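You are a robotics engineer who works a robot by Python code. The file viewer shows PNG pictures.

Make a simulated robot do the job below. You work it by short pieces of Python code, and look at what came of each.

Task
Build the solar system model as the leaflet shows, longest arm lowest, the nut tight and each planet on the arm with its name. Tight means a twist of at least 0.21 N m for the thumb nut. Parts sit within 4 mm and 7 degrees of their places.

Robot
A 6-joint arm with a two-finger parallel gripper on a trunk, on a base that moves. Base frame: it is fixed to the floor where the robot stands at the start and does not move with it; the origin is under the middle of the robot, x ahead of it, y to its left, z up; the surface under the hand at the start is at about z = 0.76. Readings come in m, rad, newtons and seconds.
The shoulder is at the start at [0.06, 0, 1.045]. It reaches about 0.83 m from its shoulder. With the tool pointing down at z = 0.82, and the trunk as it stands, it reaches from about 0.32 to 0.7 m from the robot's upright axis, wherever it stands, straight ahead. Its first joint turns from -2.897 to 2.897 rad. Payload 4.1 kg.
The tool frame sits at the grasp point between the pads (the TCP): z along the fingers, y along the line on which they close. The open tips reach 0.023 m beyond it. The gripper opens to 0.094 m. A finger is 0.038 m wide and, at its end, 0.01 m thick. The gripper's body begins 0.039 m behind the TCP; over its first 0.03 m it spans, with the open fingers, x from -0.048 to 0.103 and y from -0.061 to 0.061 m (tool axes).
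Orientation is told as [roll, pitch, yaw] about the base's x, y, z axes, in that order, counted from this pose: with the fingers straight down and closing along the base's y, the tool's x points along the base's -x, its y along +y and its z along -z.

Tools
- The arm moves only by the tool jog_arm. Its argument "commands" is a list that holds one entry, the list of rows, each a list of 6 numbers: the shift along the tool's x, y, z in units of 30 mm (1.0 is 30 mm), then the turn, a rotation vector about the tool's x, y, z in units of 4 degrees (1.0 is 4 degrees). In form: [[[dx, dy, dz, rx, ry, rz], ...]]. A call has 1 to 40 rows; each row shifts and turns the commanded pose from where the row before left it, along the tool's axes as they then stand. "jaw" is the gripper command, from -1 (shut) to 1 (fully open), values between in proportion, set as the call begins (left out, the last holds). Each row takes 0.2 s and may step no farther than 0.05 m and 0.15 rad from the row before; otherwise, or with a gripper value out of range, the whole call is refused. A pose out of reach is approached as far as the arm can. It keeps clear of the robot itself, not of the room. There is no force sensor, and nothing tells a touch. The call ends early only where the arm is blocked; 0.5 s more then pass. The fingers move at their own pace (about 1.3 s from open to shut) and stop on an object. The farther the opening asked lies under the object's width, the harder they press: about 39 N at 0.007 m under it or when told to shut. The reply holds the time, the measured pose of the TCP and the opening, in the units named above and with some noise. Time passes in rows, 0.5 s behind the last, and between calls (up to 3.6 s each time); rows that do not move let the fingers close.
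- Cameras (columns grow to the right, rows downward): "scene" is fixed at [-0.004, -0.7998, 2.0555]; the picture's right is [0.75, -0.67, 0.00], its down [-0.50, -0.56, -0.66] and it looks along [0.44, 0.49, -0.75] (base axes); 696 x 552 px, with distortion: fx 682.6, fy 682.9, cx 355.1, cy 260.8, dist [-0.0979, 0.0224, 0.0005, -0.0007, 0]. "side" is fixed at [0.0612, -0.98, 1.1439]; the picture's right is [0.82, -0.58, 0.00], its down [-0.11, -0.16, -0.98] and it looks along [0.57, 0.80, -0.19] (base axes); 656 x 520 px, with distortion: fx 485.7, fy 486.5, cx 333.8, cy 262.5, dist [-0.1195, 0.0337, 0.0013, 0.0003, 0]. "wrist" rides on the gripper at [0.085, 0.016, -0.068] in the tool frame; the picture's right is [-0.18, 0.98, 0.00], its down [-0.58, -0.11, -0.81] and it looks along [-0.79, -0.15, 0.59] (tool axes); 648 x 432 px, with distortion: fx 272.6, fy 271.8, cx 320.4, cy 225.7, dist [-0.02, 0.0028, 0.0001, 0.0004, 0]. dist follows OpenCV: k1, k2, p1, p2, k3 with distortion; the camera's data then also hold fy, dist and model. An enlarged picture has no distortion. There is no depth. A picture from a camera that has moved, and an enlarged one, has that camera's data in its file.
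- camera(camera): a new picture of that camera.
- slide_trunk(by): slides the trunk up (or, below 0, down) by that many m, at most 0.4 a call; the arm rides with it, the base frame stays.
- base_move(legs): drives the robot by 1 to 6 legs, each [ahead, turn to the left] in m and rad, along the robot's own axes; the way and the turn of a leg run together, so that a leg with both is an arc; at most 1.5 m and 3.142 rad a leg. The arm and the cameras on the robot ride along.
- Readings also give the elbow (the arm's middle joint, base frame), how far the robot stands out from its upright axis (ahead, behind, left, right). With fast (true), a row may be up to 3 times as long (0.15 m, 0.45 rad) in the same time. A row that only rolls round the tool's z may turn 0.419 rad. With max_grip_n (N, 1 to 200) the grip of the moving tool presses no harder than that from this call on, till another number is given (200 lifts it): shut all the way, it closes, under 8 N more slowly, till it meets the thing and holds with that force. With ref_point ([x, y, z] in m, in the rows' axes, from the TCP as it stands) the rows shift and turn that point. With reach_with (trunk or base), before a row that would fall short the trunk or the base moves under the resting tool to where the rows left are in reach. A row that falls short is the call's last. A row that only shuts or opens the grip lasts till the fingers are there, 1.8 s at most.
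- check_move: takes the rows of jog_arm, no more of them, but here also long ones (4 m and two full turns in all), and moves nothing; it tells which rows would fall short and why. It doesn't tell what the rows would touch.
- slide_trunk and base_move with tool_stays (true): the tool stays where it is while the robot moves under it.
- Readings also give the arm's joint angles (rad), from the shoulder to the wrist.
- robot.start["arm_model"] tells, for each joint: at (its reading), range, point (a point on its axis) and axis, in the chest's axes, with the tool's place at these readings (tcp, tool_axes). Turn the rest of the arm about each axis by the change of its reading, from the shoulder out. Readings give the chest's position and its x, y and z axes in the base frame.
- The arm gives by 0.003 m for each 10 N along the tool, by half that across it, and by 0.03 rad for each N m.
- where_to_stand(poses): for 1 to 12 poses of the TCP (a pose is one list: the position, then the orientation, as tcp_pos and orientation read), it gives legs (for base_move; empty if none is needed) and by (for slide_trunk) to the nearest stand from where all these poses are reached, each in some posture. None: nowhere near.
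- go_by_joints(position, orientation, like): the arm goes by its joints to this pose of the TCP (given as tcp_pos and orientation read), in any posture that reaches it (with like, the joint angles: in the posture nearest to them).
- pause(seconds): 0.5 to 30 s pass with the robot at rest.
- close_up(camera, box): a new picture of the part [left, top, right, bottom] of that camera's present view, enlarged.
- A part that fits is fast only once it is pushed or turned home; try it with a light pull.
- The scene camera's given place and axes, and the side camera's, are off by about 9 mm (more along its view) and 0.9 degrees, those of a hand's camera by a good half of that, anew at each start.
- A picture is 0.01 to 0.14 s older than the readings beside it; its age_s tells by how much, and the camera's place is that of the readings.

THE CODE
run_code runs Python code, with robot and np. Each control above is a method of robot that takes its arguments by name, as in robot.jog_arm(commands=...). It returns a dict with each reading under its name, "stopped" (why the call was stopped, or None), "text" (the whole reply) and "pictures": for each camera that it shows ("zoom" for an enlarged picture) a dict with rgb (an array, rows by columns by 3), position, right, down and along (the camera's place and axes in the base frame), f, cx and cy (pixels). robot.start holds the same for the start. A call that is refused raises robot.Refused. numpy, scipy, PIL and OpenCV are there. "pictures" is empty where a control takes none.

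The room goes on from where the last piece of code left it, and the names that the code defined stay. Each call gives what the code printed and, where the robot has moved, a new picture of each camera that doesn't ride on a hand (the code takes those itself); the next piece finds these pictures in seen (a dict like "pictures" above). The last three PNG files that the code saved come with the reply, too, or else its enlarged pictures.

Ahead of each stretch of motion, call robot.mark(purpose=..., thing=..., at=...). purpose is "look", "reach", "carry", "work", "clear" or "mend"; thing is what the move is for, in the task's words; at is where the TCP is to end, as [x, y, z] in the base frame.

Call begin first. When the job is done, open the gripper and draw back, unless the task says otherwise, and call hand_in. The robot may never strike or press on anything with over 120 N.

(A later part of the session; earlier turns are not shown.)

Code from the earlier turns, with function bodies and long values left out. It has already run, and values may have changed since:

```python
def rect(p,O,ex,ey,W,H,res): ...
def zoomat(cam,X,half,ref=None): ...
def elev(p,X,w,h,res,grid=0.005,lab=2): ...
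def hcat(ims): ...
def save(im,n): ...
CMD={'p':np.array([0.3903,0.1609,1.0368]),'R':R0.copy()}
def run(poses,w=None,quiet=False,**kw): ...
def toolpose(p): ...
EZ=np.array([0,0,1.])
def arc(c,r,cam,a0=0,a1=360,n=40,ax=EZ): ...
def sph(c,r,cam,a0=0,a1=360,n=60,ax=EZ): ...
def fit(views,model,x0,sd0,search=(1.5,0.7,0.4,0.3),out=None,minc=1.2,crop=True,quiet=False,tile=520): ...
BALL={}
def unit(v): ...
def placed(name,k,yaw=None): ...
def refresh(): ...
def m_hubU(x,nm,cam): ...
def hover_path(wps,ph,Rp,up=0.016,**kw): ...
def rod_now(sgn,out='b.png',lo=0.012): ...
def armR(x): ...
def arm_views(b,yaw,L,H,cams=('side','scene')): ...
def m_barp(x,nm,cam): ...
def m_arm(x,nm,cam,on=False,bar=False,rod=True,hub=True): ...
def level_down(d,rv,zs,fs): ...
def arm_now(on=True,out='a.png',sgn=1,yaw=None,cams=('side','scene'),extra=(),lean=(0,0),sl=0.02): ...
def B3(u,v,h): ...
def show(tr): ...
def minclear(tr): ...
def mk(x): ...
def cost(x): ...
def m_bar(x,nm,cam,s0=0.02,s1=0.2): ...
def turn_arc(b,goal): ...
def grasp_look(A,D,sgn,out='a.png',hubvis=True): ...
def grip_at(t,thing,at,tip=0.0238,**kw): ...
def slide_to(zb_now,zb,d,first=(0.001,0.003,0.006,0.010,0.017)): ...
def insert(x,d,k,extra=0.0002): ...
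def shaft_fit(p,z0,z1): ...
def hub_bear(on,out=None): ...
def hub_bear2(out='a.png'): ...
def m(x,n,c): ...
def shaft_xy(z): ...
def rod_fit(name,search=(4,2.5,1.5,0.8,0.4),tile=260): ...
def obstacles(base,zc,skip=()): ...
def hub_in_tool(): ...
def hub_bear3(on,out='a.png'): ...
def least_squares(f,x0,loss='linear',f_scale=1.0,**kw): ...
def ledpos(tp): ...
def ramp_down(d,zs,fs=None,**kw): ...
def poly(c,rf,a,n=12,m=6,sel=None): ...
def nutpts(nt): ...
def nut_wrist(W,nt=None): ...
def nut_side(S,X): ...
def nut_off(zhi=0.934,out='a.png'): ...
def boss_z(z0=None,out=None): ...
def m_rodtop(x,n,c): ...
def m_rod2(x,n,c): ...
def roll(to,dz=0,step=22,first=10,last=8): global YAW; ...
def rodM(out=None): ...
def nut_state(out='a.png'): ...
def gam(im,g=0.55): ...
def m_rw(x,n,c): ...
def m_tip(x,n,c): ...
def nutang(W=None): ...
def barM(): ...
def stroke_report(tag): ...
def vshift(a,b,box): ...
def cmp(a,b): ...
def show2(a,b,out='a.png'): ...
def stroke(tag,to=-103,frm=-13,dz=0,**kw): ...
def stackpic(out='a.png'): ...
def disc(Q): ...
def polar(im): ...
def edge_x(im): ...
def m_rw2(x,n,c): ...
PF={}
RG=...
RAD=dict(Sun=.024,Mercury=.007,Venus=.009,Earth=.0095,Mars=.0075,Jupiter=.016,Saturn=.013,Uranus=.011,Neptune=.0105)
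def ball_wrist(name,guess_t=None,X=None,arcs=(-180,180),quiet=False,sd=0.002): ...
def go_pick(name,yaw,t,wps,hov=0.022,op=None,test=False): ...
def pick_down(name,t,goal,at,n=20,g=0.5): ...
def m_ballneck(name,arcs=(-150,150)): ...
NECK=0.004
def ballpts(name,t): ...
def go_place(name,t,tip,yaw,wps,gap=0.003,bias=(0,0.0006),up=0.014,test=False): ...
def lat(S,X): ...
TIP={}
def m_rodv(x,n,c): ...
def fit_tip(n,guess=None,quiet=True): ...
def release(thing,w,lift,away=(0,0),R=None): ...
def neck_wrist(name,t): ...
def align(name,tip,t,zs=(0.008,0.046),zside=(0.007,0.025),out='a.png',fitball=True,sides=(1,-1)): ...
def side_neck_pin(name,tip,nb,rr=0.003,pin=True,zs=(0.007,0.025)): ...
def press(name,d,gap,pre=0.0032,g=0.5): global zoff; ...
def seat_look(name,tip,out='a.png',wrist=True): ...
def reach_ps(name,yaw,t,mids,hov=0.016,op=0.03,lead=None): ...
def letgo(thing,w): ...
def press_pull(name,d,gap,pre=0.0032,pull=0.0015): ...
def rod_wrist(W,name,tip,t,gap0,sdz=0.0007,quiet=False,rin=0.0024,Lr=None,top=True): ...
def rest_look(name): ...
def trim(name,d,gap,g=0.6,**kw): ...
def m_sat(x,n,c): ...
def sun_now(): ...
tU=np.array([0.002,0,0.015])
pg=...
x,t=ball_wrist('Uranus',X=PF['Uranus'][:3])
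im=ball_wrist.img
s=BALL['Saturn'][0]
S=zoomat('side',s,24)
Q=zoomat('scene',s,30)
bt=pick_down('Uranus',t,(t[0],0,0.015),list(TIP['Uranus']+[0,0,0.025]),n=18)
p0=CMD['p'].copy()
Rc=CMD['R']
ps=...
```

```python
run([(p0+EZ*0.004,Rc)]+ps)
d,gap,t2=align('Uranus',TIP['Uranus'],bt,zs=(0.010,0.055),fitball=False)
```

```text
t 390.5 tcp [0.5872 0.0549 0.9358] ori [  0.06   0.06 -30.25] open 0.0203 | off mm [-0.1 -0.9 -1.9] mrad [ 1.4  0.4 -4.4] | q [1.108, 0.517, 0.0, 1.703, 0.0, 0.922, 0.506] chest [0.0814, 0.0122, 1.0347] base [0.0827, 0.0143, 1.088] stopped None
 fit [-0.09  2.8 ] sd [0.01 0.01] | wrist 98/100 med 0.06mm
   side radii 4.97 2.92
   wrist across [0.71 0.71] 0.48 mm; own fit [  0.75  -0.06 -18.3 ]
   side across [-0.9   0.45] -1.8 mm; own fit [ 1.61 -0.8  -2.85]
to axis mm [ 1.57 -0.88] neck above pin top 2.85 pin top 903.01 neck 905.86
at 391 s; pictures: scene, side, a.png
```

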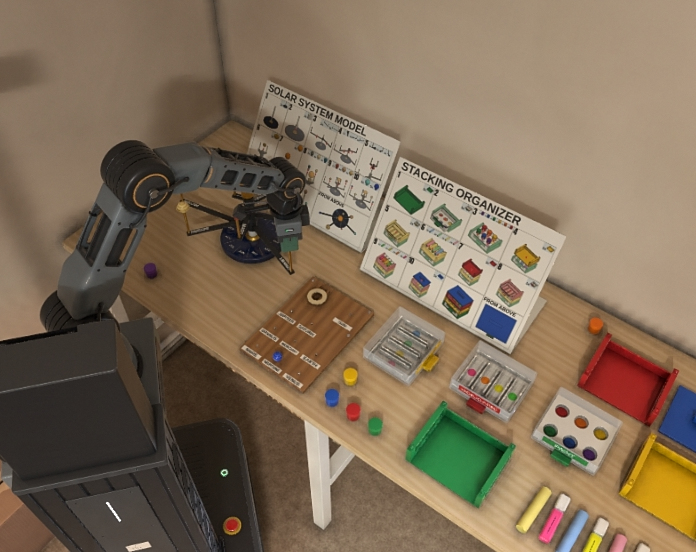

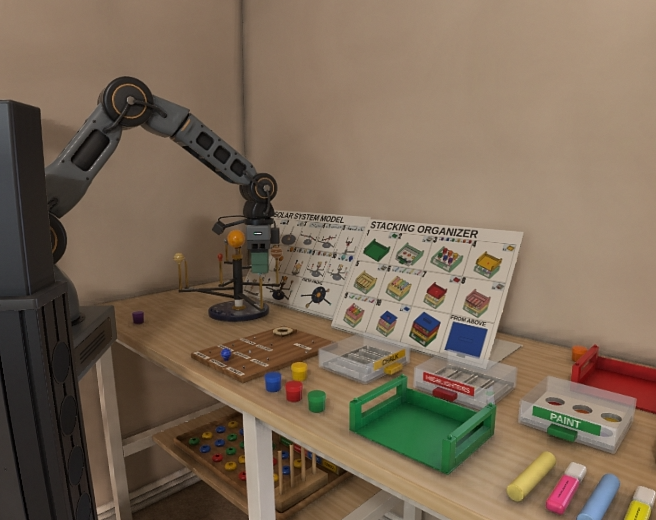

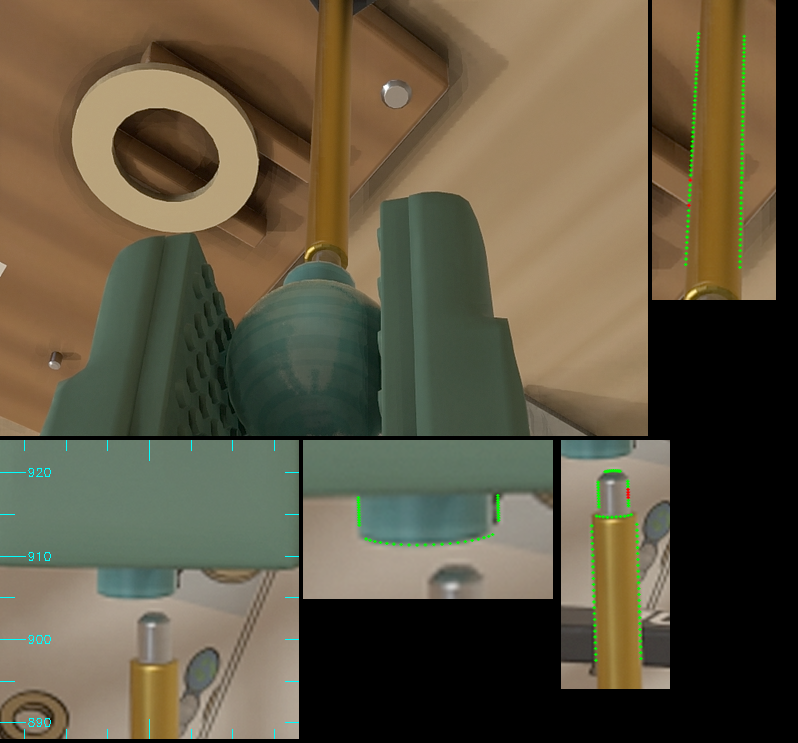

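```python
ramp_down(np.array([0.00183,-0.00115])*0.7,[0.0003,0.0007,0.001],fs=[0.45,0.85,1])
d,gap,t2=align('Uranus',TIP['Uranus'],bt,zs=(0.010,0.055),fitball=False)
```

```text
t 391.2 tcp [0.5885 0.0554 0.9344] ori [  0.06   0.17 -30.25] open 0.0203 | off mm [-0.1  0.4 -2.3] mrad [ 2.4  2.1 -4.4] | q [1.108, 0.524, 0.0, 1.698, 0.0, 0.922, 0.506] chest [0.0815, 0.0122, 1.0347] base [0.0827, 0.0143, 1.088] stopped None
 fit [-0.37  2.82] sd [0.01 0.01] | wrist 97/100 med 0.06mm
   side radii 4.65 2.89
   wrist across [0.71 0.71] -0.81 mm; own fit [ -0.72  -0.43 -16.89]
   side across [-0.89  0.45] -0.53 mm; own fit [ 0.47 -0.24 -1.56]
to axis mm [ 0.01 -1.16] neck above pin top 1.56 pin top 902.87 neck 904.43
at 391 s; pictures: scene, side, a.png
```

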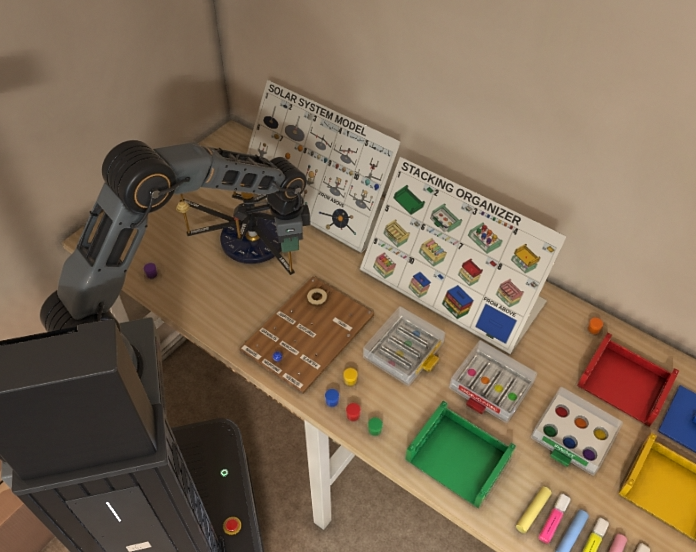

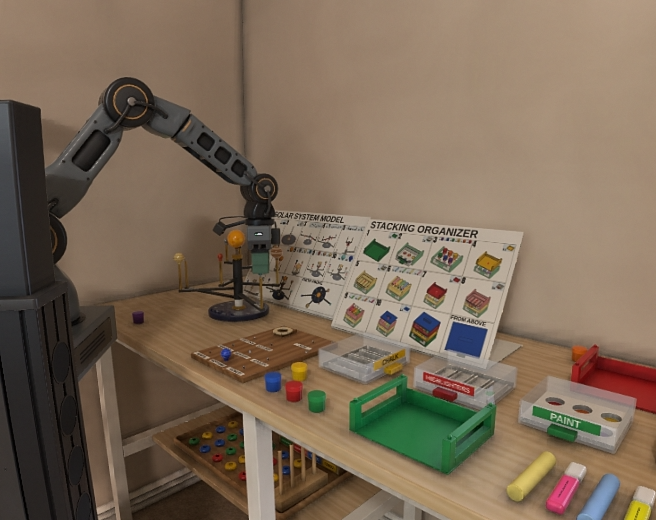

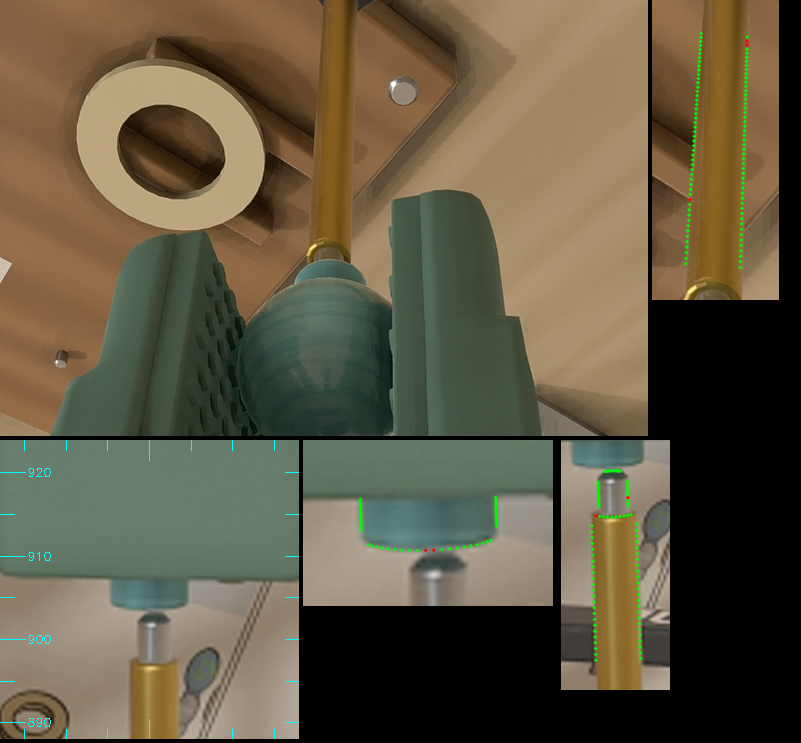

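```python
ramp_down(np.array([0.0,-0.00055]),[0.0002,0.0004],fs=[0.6,1])
d,gap,t2=align('Uranus',TIP['Uranus'],bt,zs=(0.010,0.055),fitball=False)
```

```text
t 391.9 tcp [0.5879 0.0542 0.9348] ori [  0.06   0.06 -30.25] open 0.0203 | off mm [-0.7 -0.2 -1.5] mrad [ 1.4  0.4 -4.4] | q [1.11, 0.525, 0.0, 1.695, 0.0, 0.923, 0.504] chest [0.0815, 0.0122, 1.0347] base [0.0827, 0.0142, 1.088] stopped None
 fit [0.39 2.84] sd [0.01 0.01] | wrist 99/100 med 0.05mm
   side radii 4.61 2.88
   wrist across [0.71 0.71] -0.72 mm; own fit [ -0.57  -0.44 -16.64]
   side across [-0.89  0.45] 0.25 mm; own fit [-0.22  0.11 -1.62]
to axis mm [-0.52 -0.49] neck above pin top 1.62 pin top 902.92 neck 904.54
at 392 s; pictures: scene, side, a.png
```

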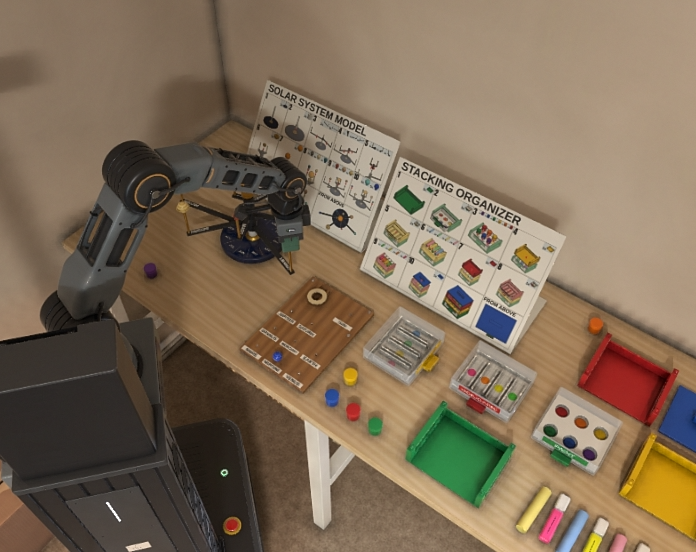

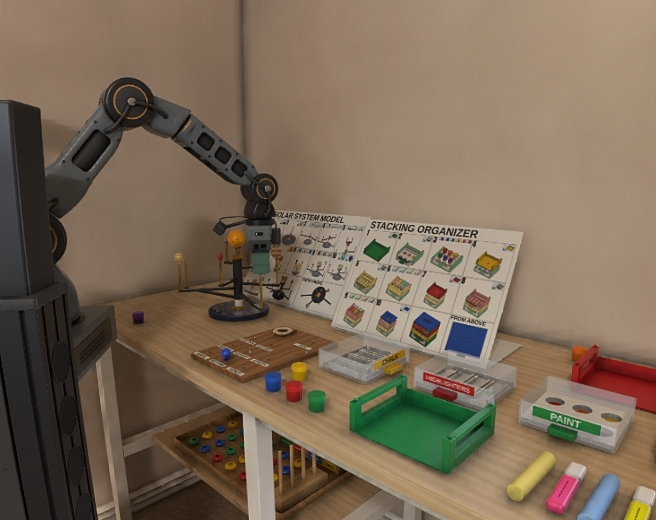

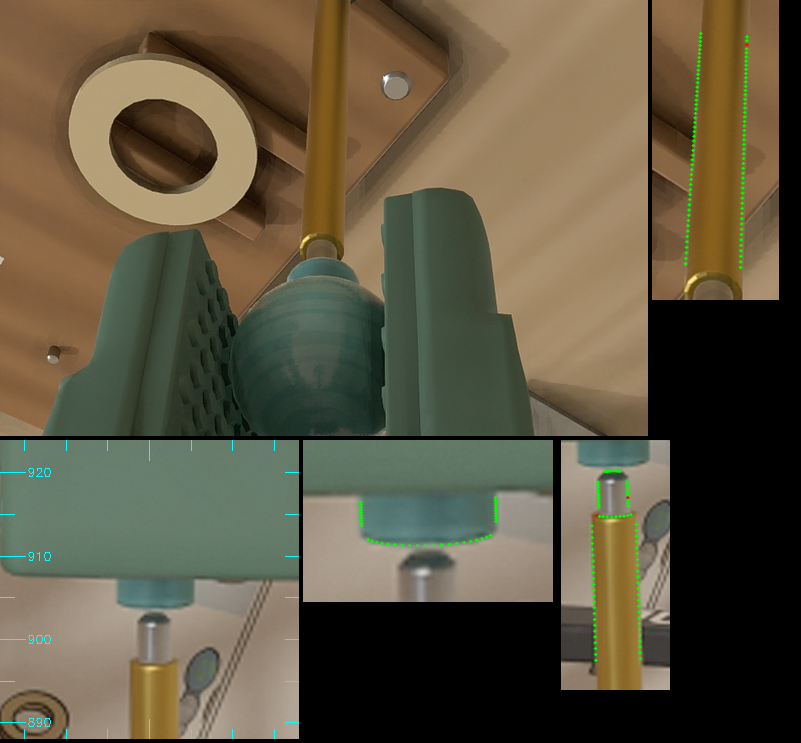

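```python
press('Uranus',d,gap,0.0044,g=0.4);sun_now();seat_look('Uranus',TIP['Uranus']);x,t2=ball_wrist('Uranus',bt);neck_wrist('Uranus',t2)
```

```text
t 393.2 tcp [0.5866 0.0533 0.9275] ori [  0.11   0.06 -30.25] open 0.0203 | off mm [-1.8 -0.9  2.5] mrad [ 2.2 -0.1 -4.4] | q [1.112, 0.538, 0.0, 1.702, 0.002, 0.902, 0.503] chest [0.081, 0.012, 1.0349] base [0.0827, 0.0142, 1.086] stopped None
  Sun at [611.42 248.05 969.26]
neck would be at 893.22 if free; shoulder at 897.62
 fit [586.55  54.11 910.49] sd [0.18 0.23 0.25] | wrist 40/40 med 0.06mm
  Uranus in tool mm [ 0.3  -0.62 16.53]
  lean of the axis in tool mrad [-31. -17.]
at 393 s; pictures: scene, side, a.png
```

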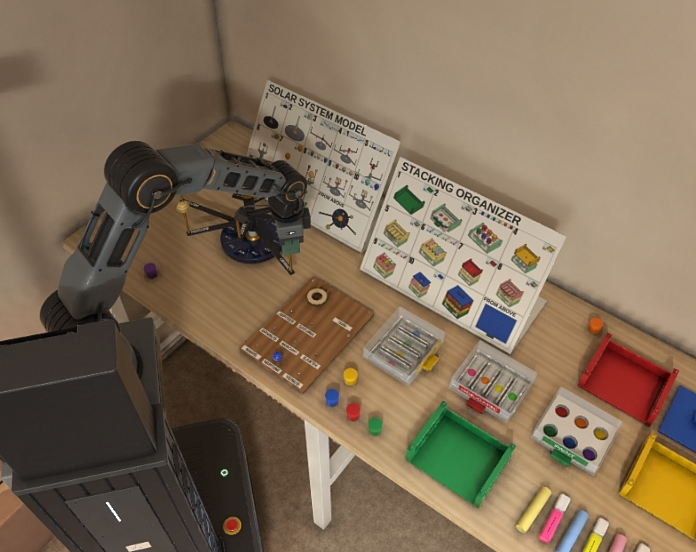

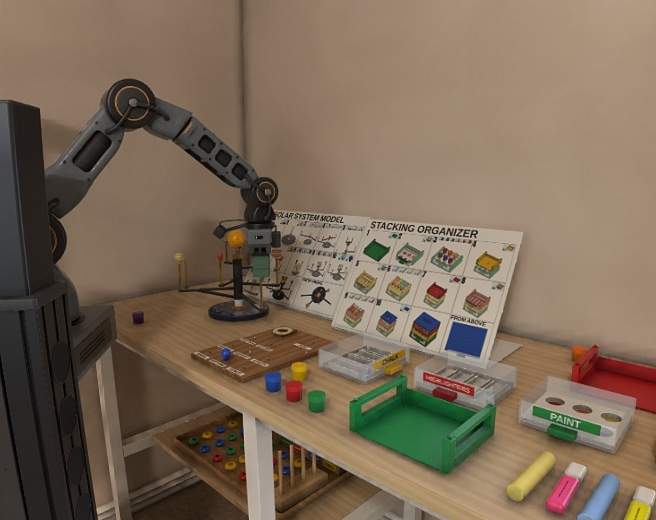

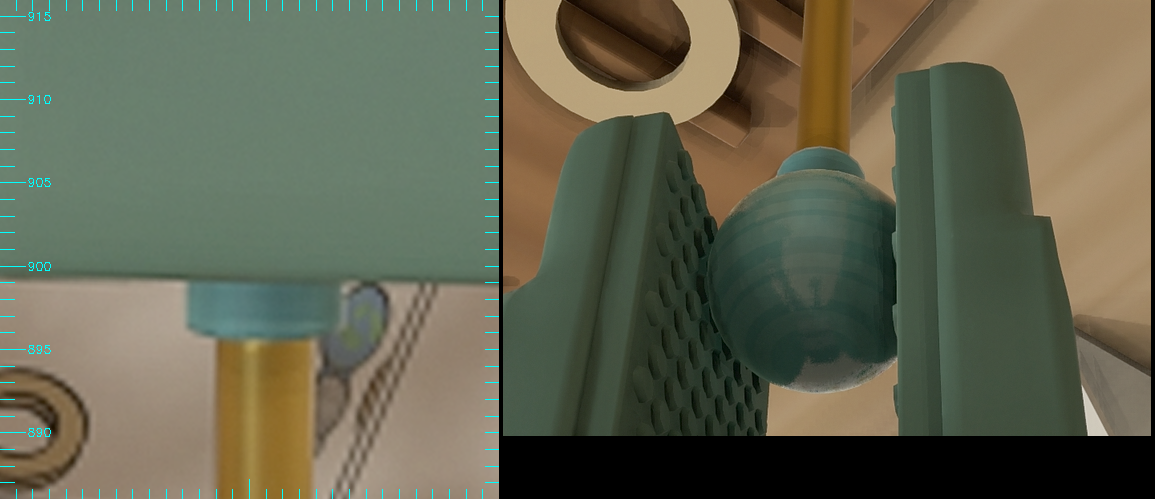

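```python
ramp_down([0,0],[-0.0025,-0.005,-0.0065]);seat_look('Uranus',TIP['Uranus'])
BALL['Uranus']=(TIP['Uranus']+EZ*(-0.0055+NECK+0.011),0.011)
tN=np.array([0.002,0,0.015])
p0=CMD['p'].copy();Rc=CMD['R']
ps,pg=reach_ps('Neptune',-30,tN,lambda ph,Rp:[(p0+EZ*0.04,Rc),(np.r_[p0[:2]+0.4*(ph-p0)[:2],0.96],Rc),(np.r_[ph[:2]+[0.018,0.017],0.895],Rp)],op=0.031,hov=0.017)
```

```text
t 393.9 tcp [0.5873 0.0541 0.9283] ori [  0.11   0.17 -30.25] open 0.0203 | off mm [-1.1 -0.1 -3.2] mrad [ 3.2  1.6 -4.4] | q [1.112, 0.534, 0.0, 1.702, 0.002, 0.906, 0.503] chest [0.0816, 0.0123, 1.0346] base [0.0827, 0.0143, 1.088] stopped None
neck would be at 899.72 if free; shoulder at 897.62
14 rows
IK err 0.0000 qmin [1.11 0.31 0.   1.68 0.   0.38 0.07] qmax [1.54 0.57 0.   2.21 0.   0.98 0.5 ]
  near: fingers-Uranus 4.3@0, fingers-Neptune 5.1@14, fingers-Uranus arm 15.5@0, fingers-table 19.8@14
[0.588 0.054 0.942][0.587 0.053 0.961][0.571 0.038 0.968][0.542 0.011 0.963][ 0.515 -0.014  0.951][ 0.49  -0.037  0.93 ][ 0.465 -0.059  0.909][ 0.441 -0.081  0.885][ 0.431 -0.091  0.861][ 0.43  -0.092  0.842][ 0.43  -0.092  0.833][ 0.43  -0.092  0.826][ 0.43  -0.092  0.821][ 0.43  -0.092  0.819]
at 394 s; pictures: scene, side, a.png
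```

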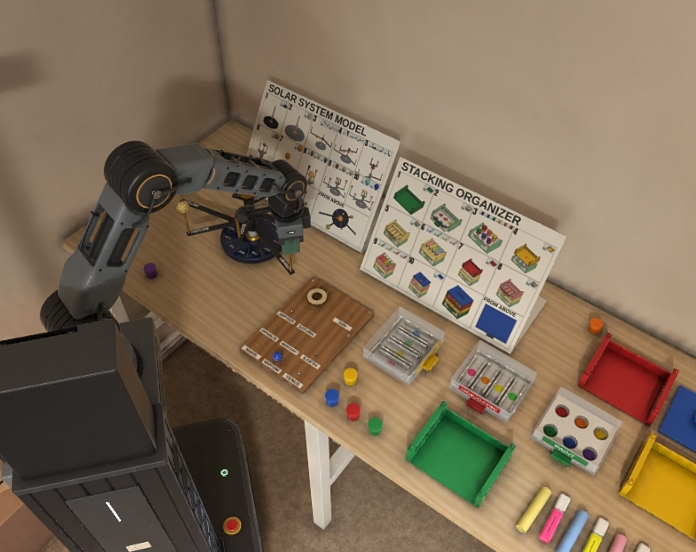

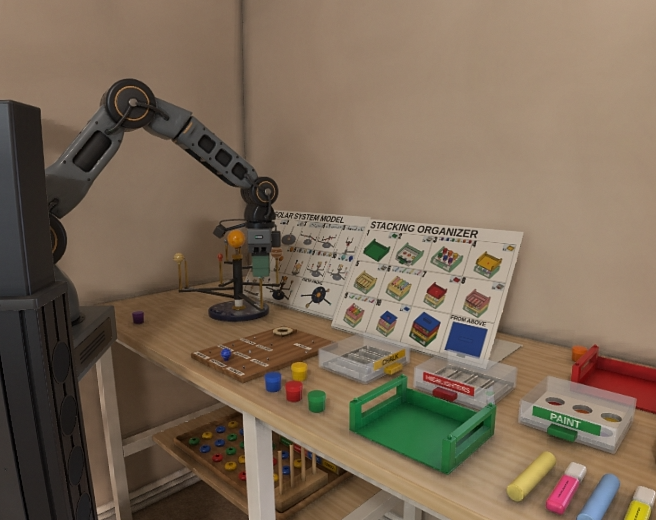

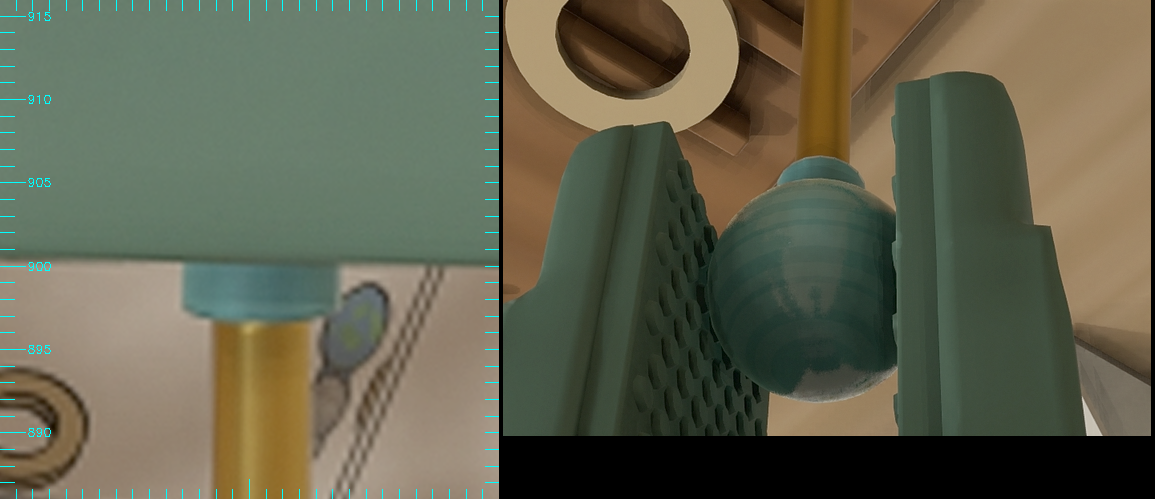

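```python
letgo('Uranus',0.031)
robot.mark(purpose='reach',thing='Neptune',at=[float(v) for v in pg])
run([(p0+EZ*0.005,Rc)]+ps)
x,t=ball_wrist('Neptune',X=PF['Neptune'][:3]);im=ball_wrist.img
s=BALL['Uranus'][0];S=zoomat('side',s,24);x=fit_tip('Neptune',TIP['Neptune'],quiet=False)
save(hcat([im,gam(elev(S,s-EZ*0.008,0.05,0.05,0.0001),0.7),fit.img]),'a.png')
```

```text
t 398.0 tcp [ 0.4293 -0.0923  0.8166] ori [  0.11   0.06 -30.25] open 0.031 | off mm [-0.7 -0.5 -2.8] mrad [ 2.2 -0.1 -4.4] | q [1.546, 0.518, 0.0, 2.206, 0.002, 0.417, 0.066] chest [0.0815, 0.0122, 1.0347] base [0.0827, 0.0142, 1.088] stopped None
 fit [428.09 -91.83 785.24] sd [0.08 0.08 0.13] | wrist 90/90 med 0.05mm
  Neptune in tool mm [ 1.06 -0.35 31.72]
 fit [529.73 444.5  894.05] sd [0.05 0.12 0.06] | side 84/84 med 0.19mm; scene 72/84 med 0.14mm
Neptune [529.7 444.5 894. ] L 213.7 (214.0) dir 112.3 (goal 113.6) dz 0.3
at 398 s; pictures: scene, side, a.png
```

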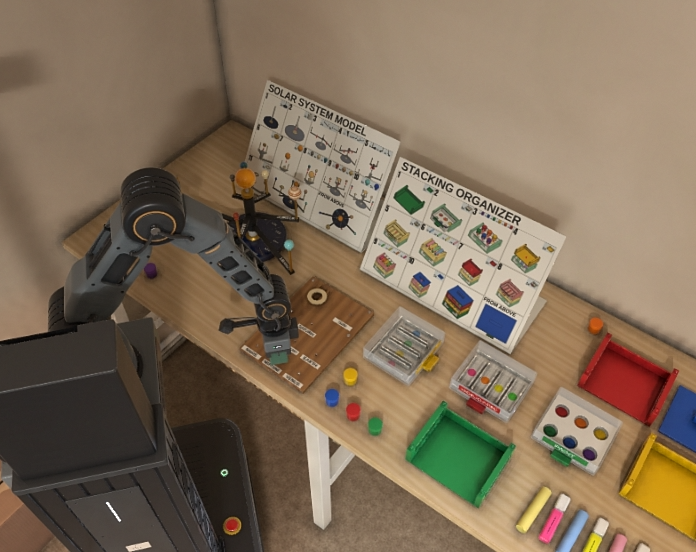

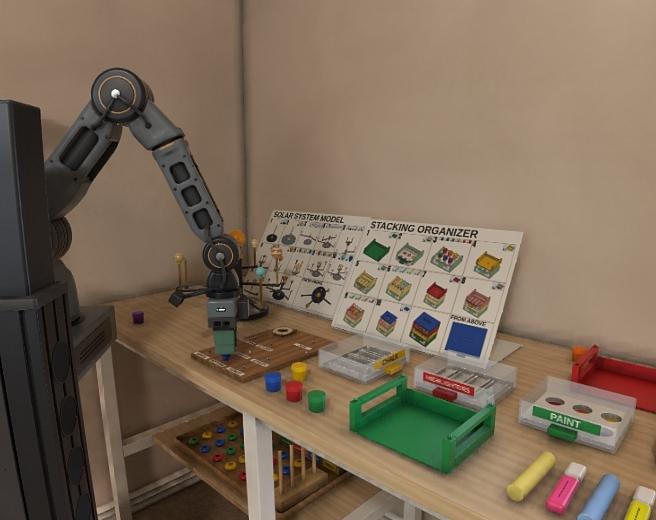

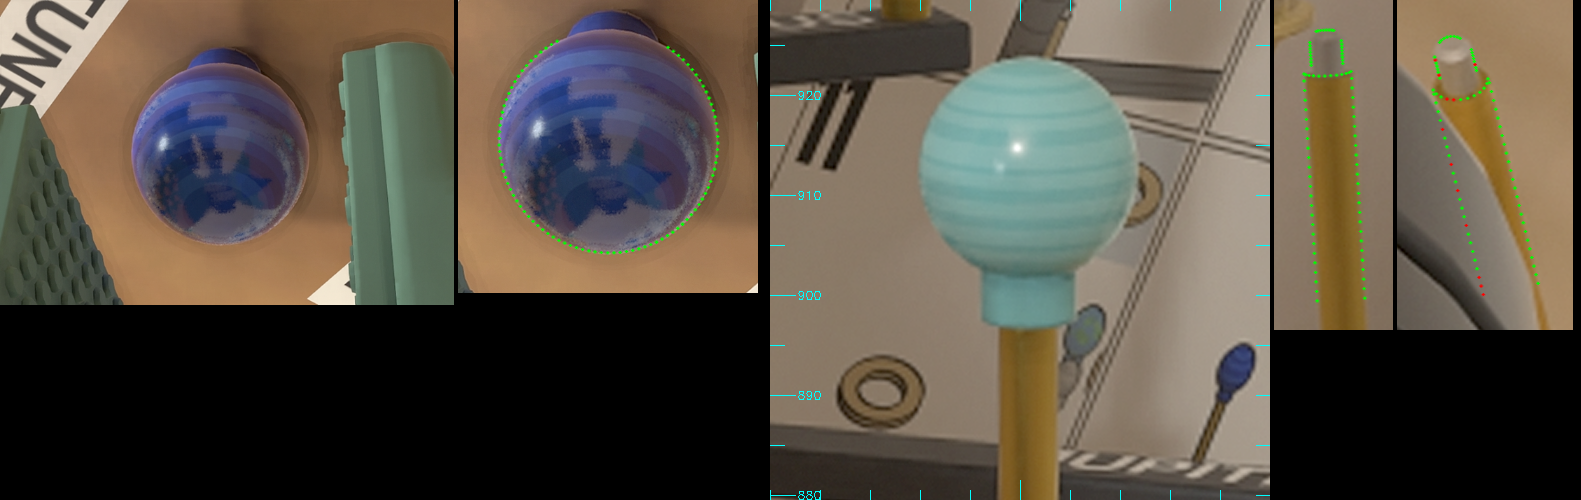

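```python
bt=pick_down('Neptune',t,(t[0]+0.0003,0,0.015),list(TIP['Neptune']+[0,0,0.025]),n=18)
x=neck_wrist('Neptune',bt);save(hcat([ball_wrist.img,fit.img]),'a.png')
TIP['Neptune']=np.array([0.5297,0.4445,0.8939])
p0=CMD['p'].copy();Rc=CMD['R']
ps=go_place('Neptune',bt*[1,0,1],TIP['Neptune'],-30,lambda ph,Rp:[(p0+EZ*0.055,Rc),(np.array([0.465,0.10,0.985]),Rp),(np.array([0.503,0.30,1.0]),Rp),(np.r_[ph[:2],0.968],Rp)],up=0.012,bias=(0,0),test=True)
```

```text
t 400.3 tcp [ 0.4295 -0.0917  0.8008] ori [  0.11   0.06 -30.25] open 0.0189 | off mm [-0.5  0.4 -1.9] mrad [ 2.2 -0.1 -4.4] | q [1.546, 0.569, 0.0, 2.201, 0.003, 0.374, 0.065] chest [0.0814, 0.0122, 1.0347] base [0.0827, 0.0143, 1.088] stopped None
 fit [429.1  -91.82 784.96] sd [0.18 0.25 0.27] | wrist 36/36 med 0.03mm
  Neptune in tool mm [-0.42 -0.39 15.43]
  lean of the axis in tool mrad [-28. -20.]
21 rows [0.5293 0.4447 0.9286]
IK err 0.0000 qmin [ 0.35  0.11  0.    1.22 -0.    0.41  0.07] qmax [1.54 0.8  0.   2.24 0.   1.17 1.26]
  near: held-Neptune arm 6.0@20, fingers-Neptune arm 14.2@20, held-table 17.1@0, fingers-table 24.0@0
[ 0.43  -0.092  0.815][ 0.43  -0.092  0.838][ 0.432 -0.079  0.866][ 0.439 -0.042  0.891][ 0.446 -0.005  0.915][0.452 0.031 0.939][0.459 0.068 0.964][0.466 0.106 0.984][0.474 0.149 0.989][0.483 0.192 0.992][0.491 0.236 0.995][0.499 0.28  0.998][0.507 0.323 0.995][0.515 0.366 0.986][0.523 0.408 0.976][0.528 0.437 0.966][0.529 0.445 0.951][0.529 0.445 0.941][0.529 0.445 0.935][0.529 0.445 0.93 ][0.529 0.445 0.929]
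at 400 s; pictures: scene, side, a.png
```

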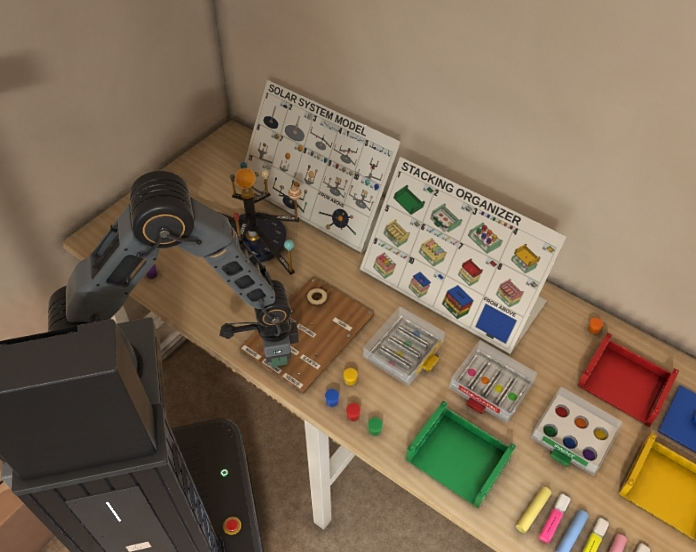

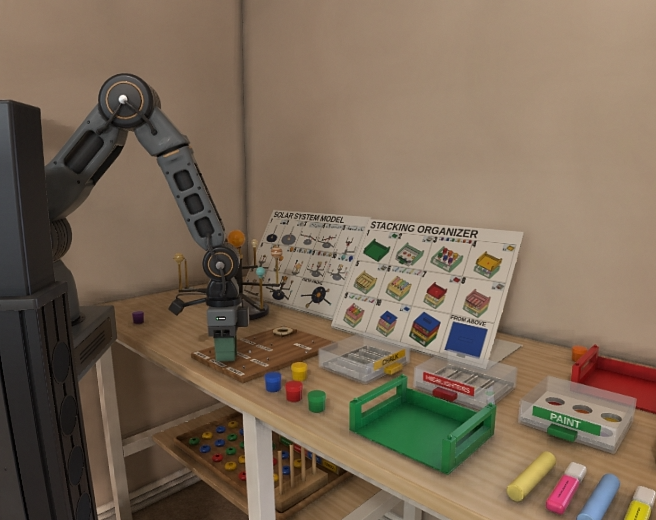

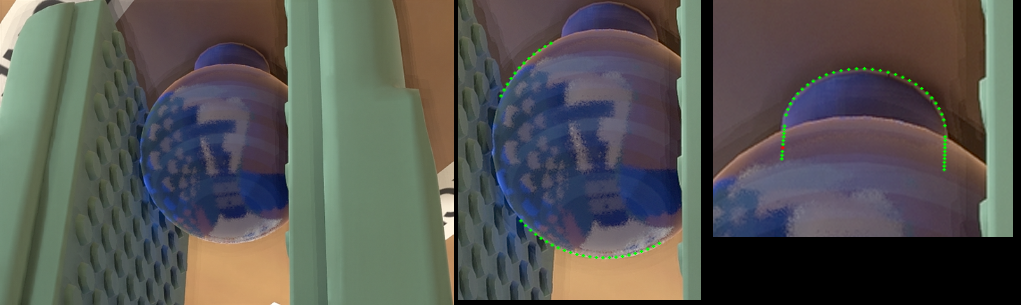

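```python
W=ball_wrist.W;a,R=toolpose(W)
def neck_foot(W,name,t):
    "the neck's foot in the tool, at a known height"
    a,R=toolpose(W);n0=a+R@(t+[0,0,RAD[name]+NECK])
    x=fit([W],lambda x,n,c:arc(np.array(x[:3]),0.00468,c,-75,75,40),n0,[.002,.002,.0002],search=(1.5,1,0.6,0.3),minc=0.6,tile=250,quiet=True);tn=R.T@(x-a);print('  neck foot in tool',np.round(tn*1000,2));return tn
bt=np.array([0.0005,0.00005,0.0146]);tn=neck_foot(W,'Neptune',bt);bt[:2]=tn[:2]
ps=go_place('Neptune',bt*[1,0,1],TIP['Neptune'],-30,lambda ph,Rp:[(p0+EZ*0.055,Rc),(np.array([0.465,0.10,0.985]),Rp),(np.array([0.503,0.30,1.0]),Rp),(np.r_[ph[:2],0.968],Rp)],up=0.012,bias=(0,0))
run([(p0+EZ*0.004,Rc)]+ps)
d,gap,t2=align('Neptune',TIP['Neptune'],bt,zs=(0.010,0.055),fitball=False)
tn=neck_foot(align.W,'Neptune',bt)
dd,x=rod_wrist(align.W,'Neptune',TIP['Neptune'],bt,0.003,sdz=0.002);save(rod_wrist.img,'b.png')
```

```text
neck foot in tool [ 0.52 -0.   29.05]
21 rows [0.5301 0.4442 0.9278]
IK err 0.0000 qmin [ 0.36  0.12  0.    1.22 -0.    0.41  0.07] qmax [1.54 0.8  0.   2.24 0.   1.17 1.26]
  near: held-Neptune arm 6.0@20, fingers-Neptune arm 13.5@20, held-table 17.9@0, fingers-table 24.0@0
t 405.1 tcp [0.5316 0.4458 0.9268] ori [  0.11   0.06 -30.25] open 0.019 | off mm [ 1.5  1.6 -1. ] mrad [ 2.2 -0.1 -4.4] | q [0.353, 0.805, 0.0, 1.241, 0.0, 1.094, 1.262] chest [0.0815, 0.0123, 1.0347] base [0.0827, 0.0143, 1.088] stopped None
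 fit [0.01 2.85] sd [0.01 0.01] | wrist 99/100 med 0.03mm
   side radii 4.49 2.79
   wrist across [0.7  0.71] -1.36 mm; own fit [ -1.    -0.92 -18.22]
   side across [-0.95  0.31] 0.05 mm; own fit [-0.05  0.02 -3.09]
to axis mm [-0.51 -1.41] neck above pin top 3.09 pin top 893.92 neck 897.02
  neck foot in tool [ 0.17 -0.1  29.1 ]
 fit [530.87 445.3  912.24] sd [0.09 0.09 0.15] | wrist 34/34 med 0.02mm
 fit [530.99 443.16 894.3    2.89] sd [0.8  0.82 1.44 0.04] | wrist 85/92 med 0.05mm
  pin top - neck foot mm [ 0.12 -2.14 -3.44] ball in tool [ 0.31 -0.02 14.48]
at 405 s; pictures: scene, side, a.png, b.png
```

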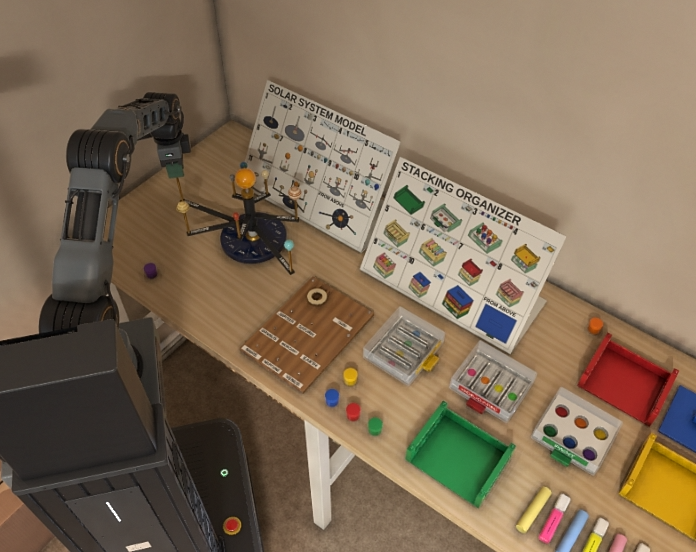

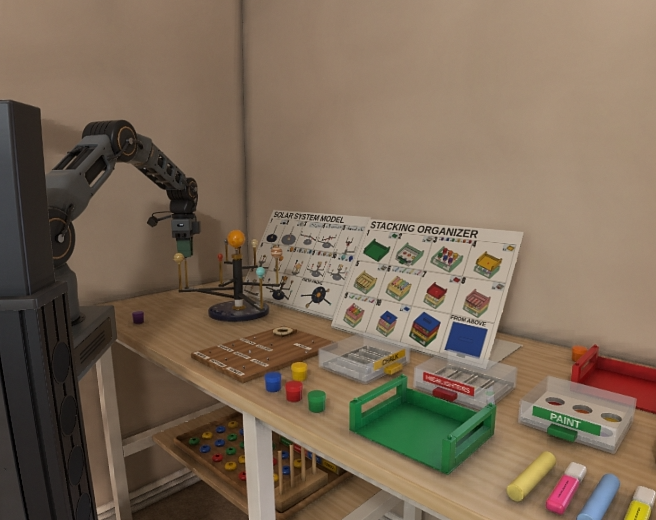

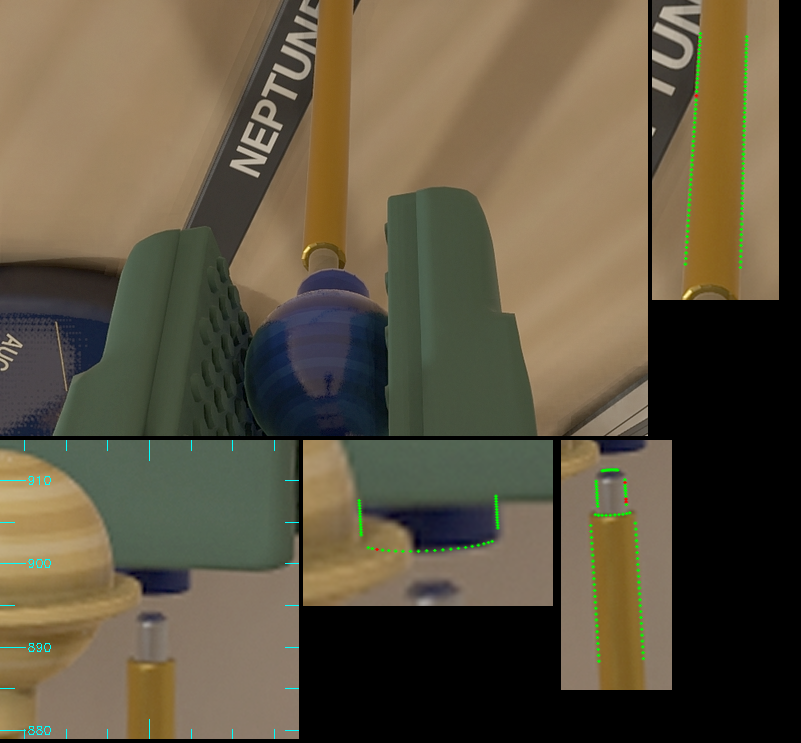

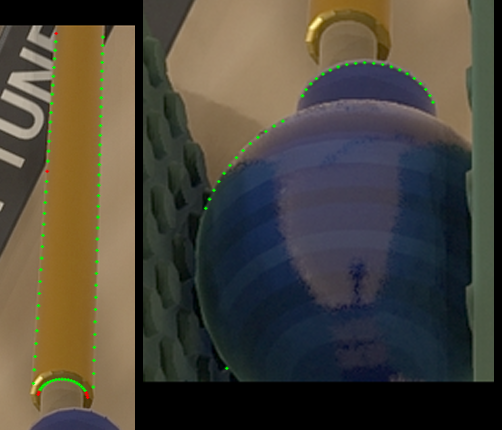

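```python
ramp_down(d*0.72,[0.0005,0.001,0.0015],fs=[0.45,0.85,1])
d,gap,t2=align('Neptune',TIP['Neptune'],bt,zs=(0.010,0.055),fitball=False)
```

```text
t 406.1 tcp [0.5307 0.4428 0.9242] ori [  0.11   0.06 -30.25] open 0.019 | off mm [ 0.9 -0.4 -2.1] mrad [ 2.2 -0.1 -4.4] | q [0.354, 0.799, 0.0, 1.255, 0.0, 1.086, 1.26] chest [0.0814, 0.0123, 1.0347] base [0.0827, 0.0143, 1.088] stopped None
 fit [-0.12  2.88] sd [0.01 0.01] | wrist 99/100 med 0.03mm
   side radii 4.47 2.78
   wrist across [0.7  0.71] 0.67 mm; own fit [  0.48   0.46 -15.76]
   side across [-0.95  0.31] -0.63 mm; own fit [ 0.6  -0.19 -0.82]
to axis mm [0.73 0.22] neck above pin top 0.82 pin top 893.94 neck 894.76
at 406 s; pictures: scene, side, a.png
```

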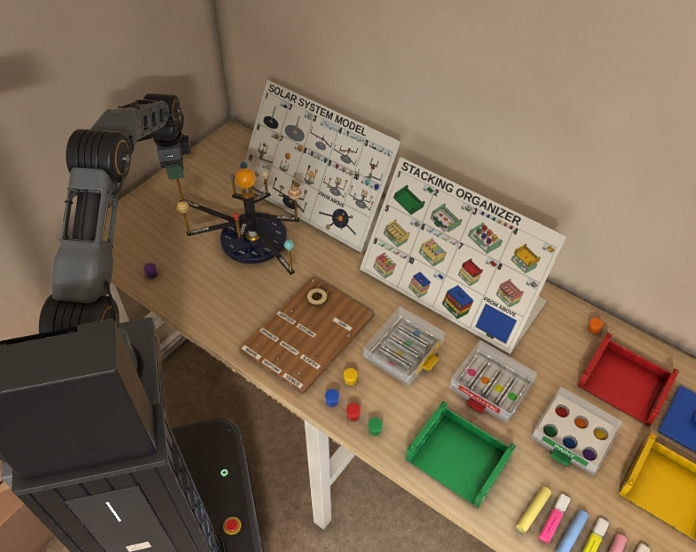

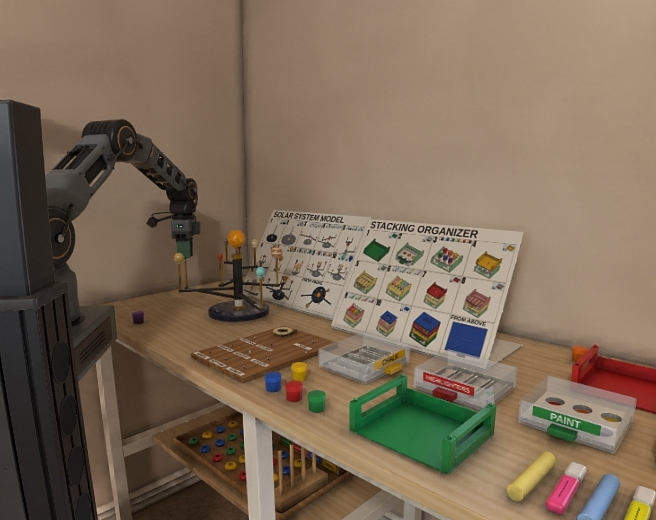

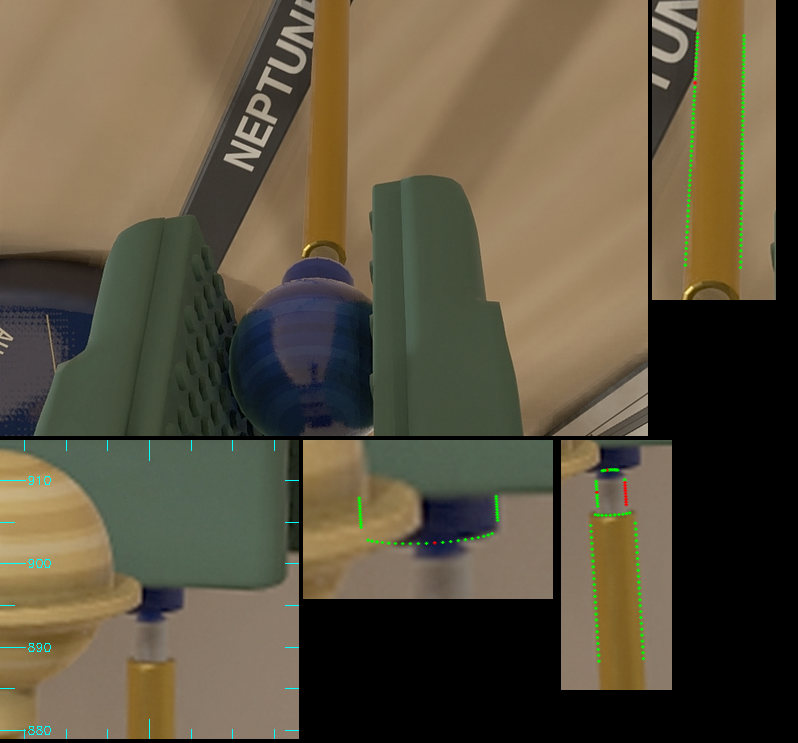

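```python
press('Neptune',d,gap,0.0048,g=0.15);sun_now();seat_look('Neptune',TIP['Neptune']);tn=neck_foot(zoomat('wrist',TIP['Neptune'],70),'Neptune',bt)
```

```text
t 407.6 tcp [0.5289 0.4438 0.9174] ori [  0.11  -0.11 -30.19] open 0.019 | off mm [-1.   0.5  2. ] mrad [ 0.7 -2.7 -3.4] | q [0.354, 0.813, 0.0, 1.257, 0.0, 1.068, 1.262] chest [0.0811, 0.012, 1.0348] base [0.0827, 0.0143, 1.088] stopped None
  Sun at [610.68 246.62 969.48]
neck would be at 883.84 if free; shoulder at 888.64
  neck foot in tool [ 0.12 -0.1  29.11]
at 408 s; pictures: scene, side, a.png
```

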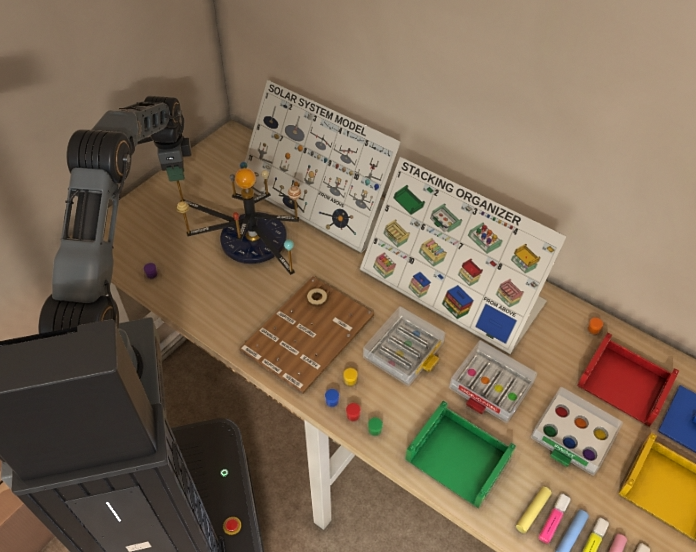

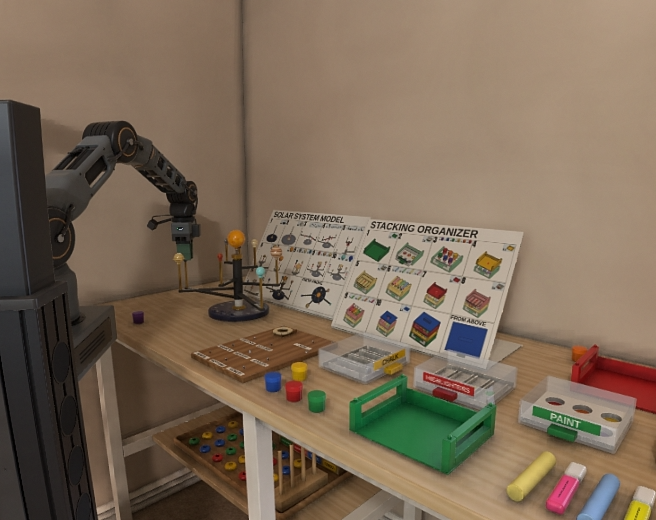

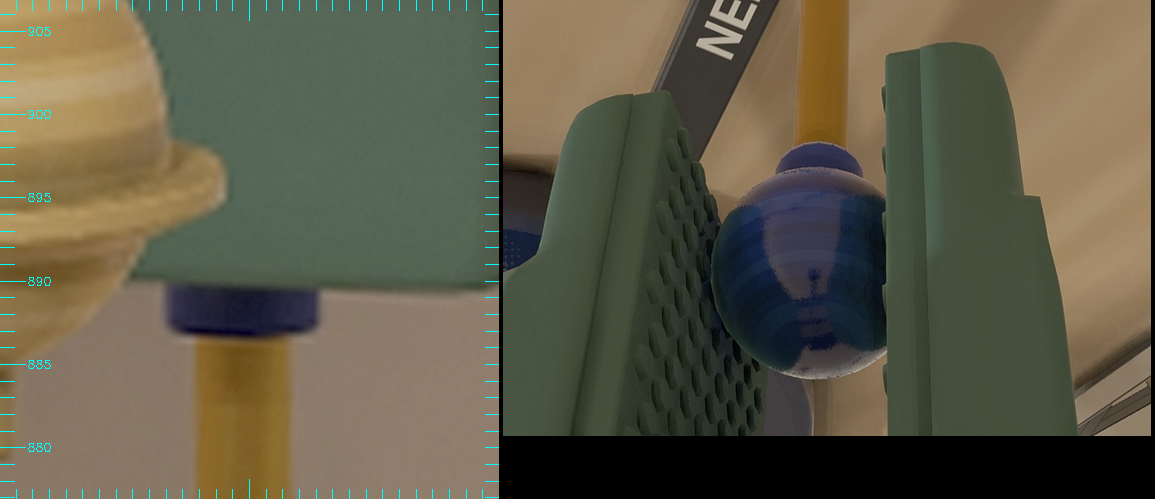

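```python
ramp_down([0,0],[-0.0027,-0.0054,-0.007]);seat_look('Neptune',TIP['Neptune'])
BALL['Neptune']=(TIP['Neptune']+EZ*(-0.0055+NECK+0.0105),0.0105)
Q=zoomat('scene',RG[:3],40)
im=gam(rect(Q,np.r_[RG[:2]+[-0.05,0.05],0.7789],np.array([1.,0,0]),np.array([0,-1.,0]),667,667,0.00015),0.7).copy()
for i in range(0,667,67): im[::4,i]=(0,255,255);im[i,::4]=(0,255,255)
s=BALL['Saturn'][0];S=zoomat('side',s,22);Q=zoomat('scene',s,28)
SAT=fit([S,Q],lambda x,n,c:sph(np.array(x[:3]),0.01295,c,-70,70,40)+arc(np.array(x[:3])-EZ*0.0033,0.016,c,-75,75,30),s,[.002,.002,.002],search=(1,0.6,0.3),minc=0.6,tile=330)
save(hcat([im,fit.img]),'b.png')
```

```text
t 408.6 tcp [0.5307 0.4432 0.9221] ori [  0.11   0.   -30.19] open 0.019 | off mm [ 0.8 -0.1 -0.3] mrad [ 1.7 -1.  -3.4] | q [0.354, 0.803, 0.0, 1.257, 0.002, 1.079, 1.26] chest [0.0814, 0.0123, 1.0348] base [0.0827, 0.0143, 1.086] stopped None
neck would be at 890.84 if free; shoulder at 888.64
 fit [467.79 308.33 923.43] sd [0.02 0.04 0.02] | side 70/70 med 0.05mm; scene 70/70 med 0.07mm
at 409 s; pictures: scene, side, a.png, b.png
```

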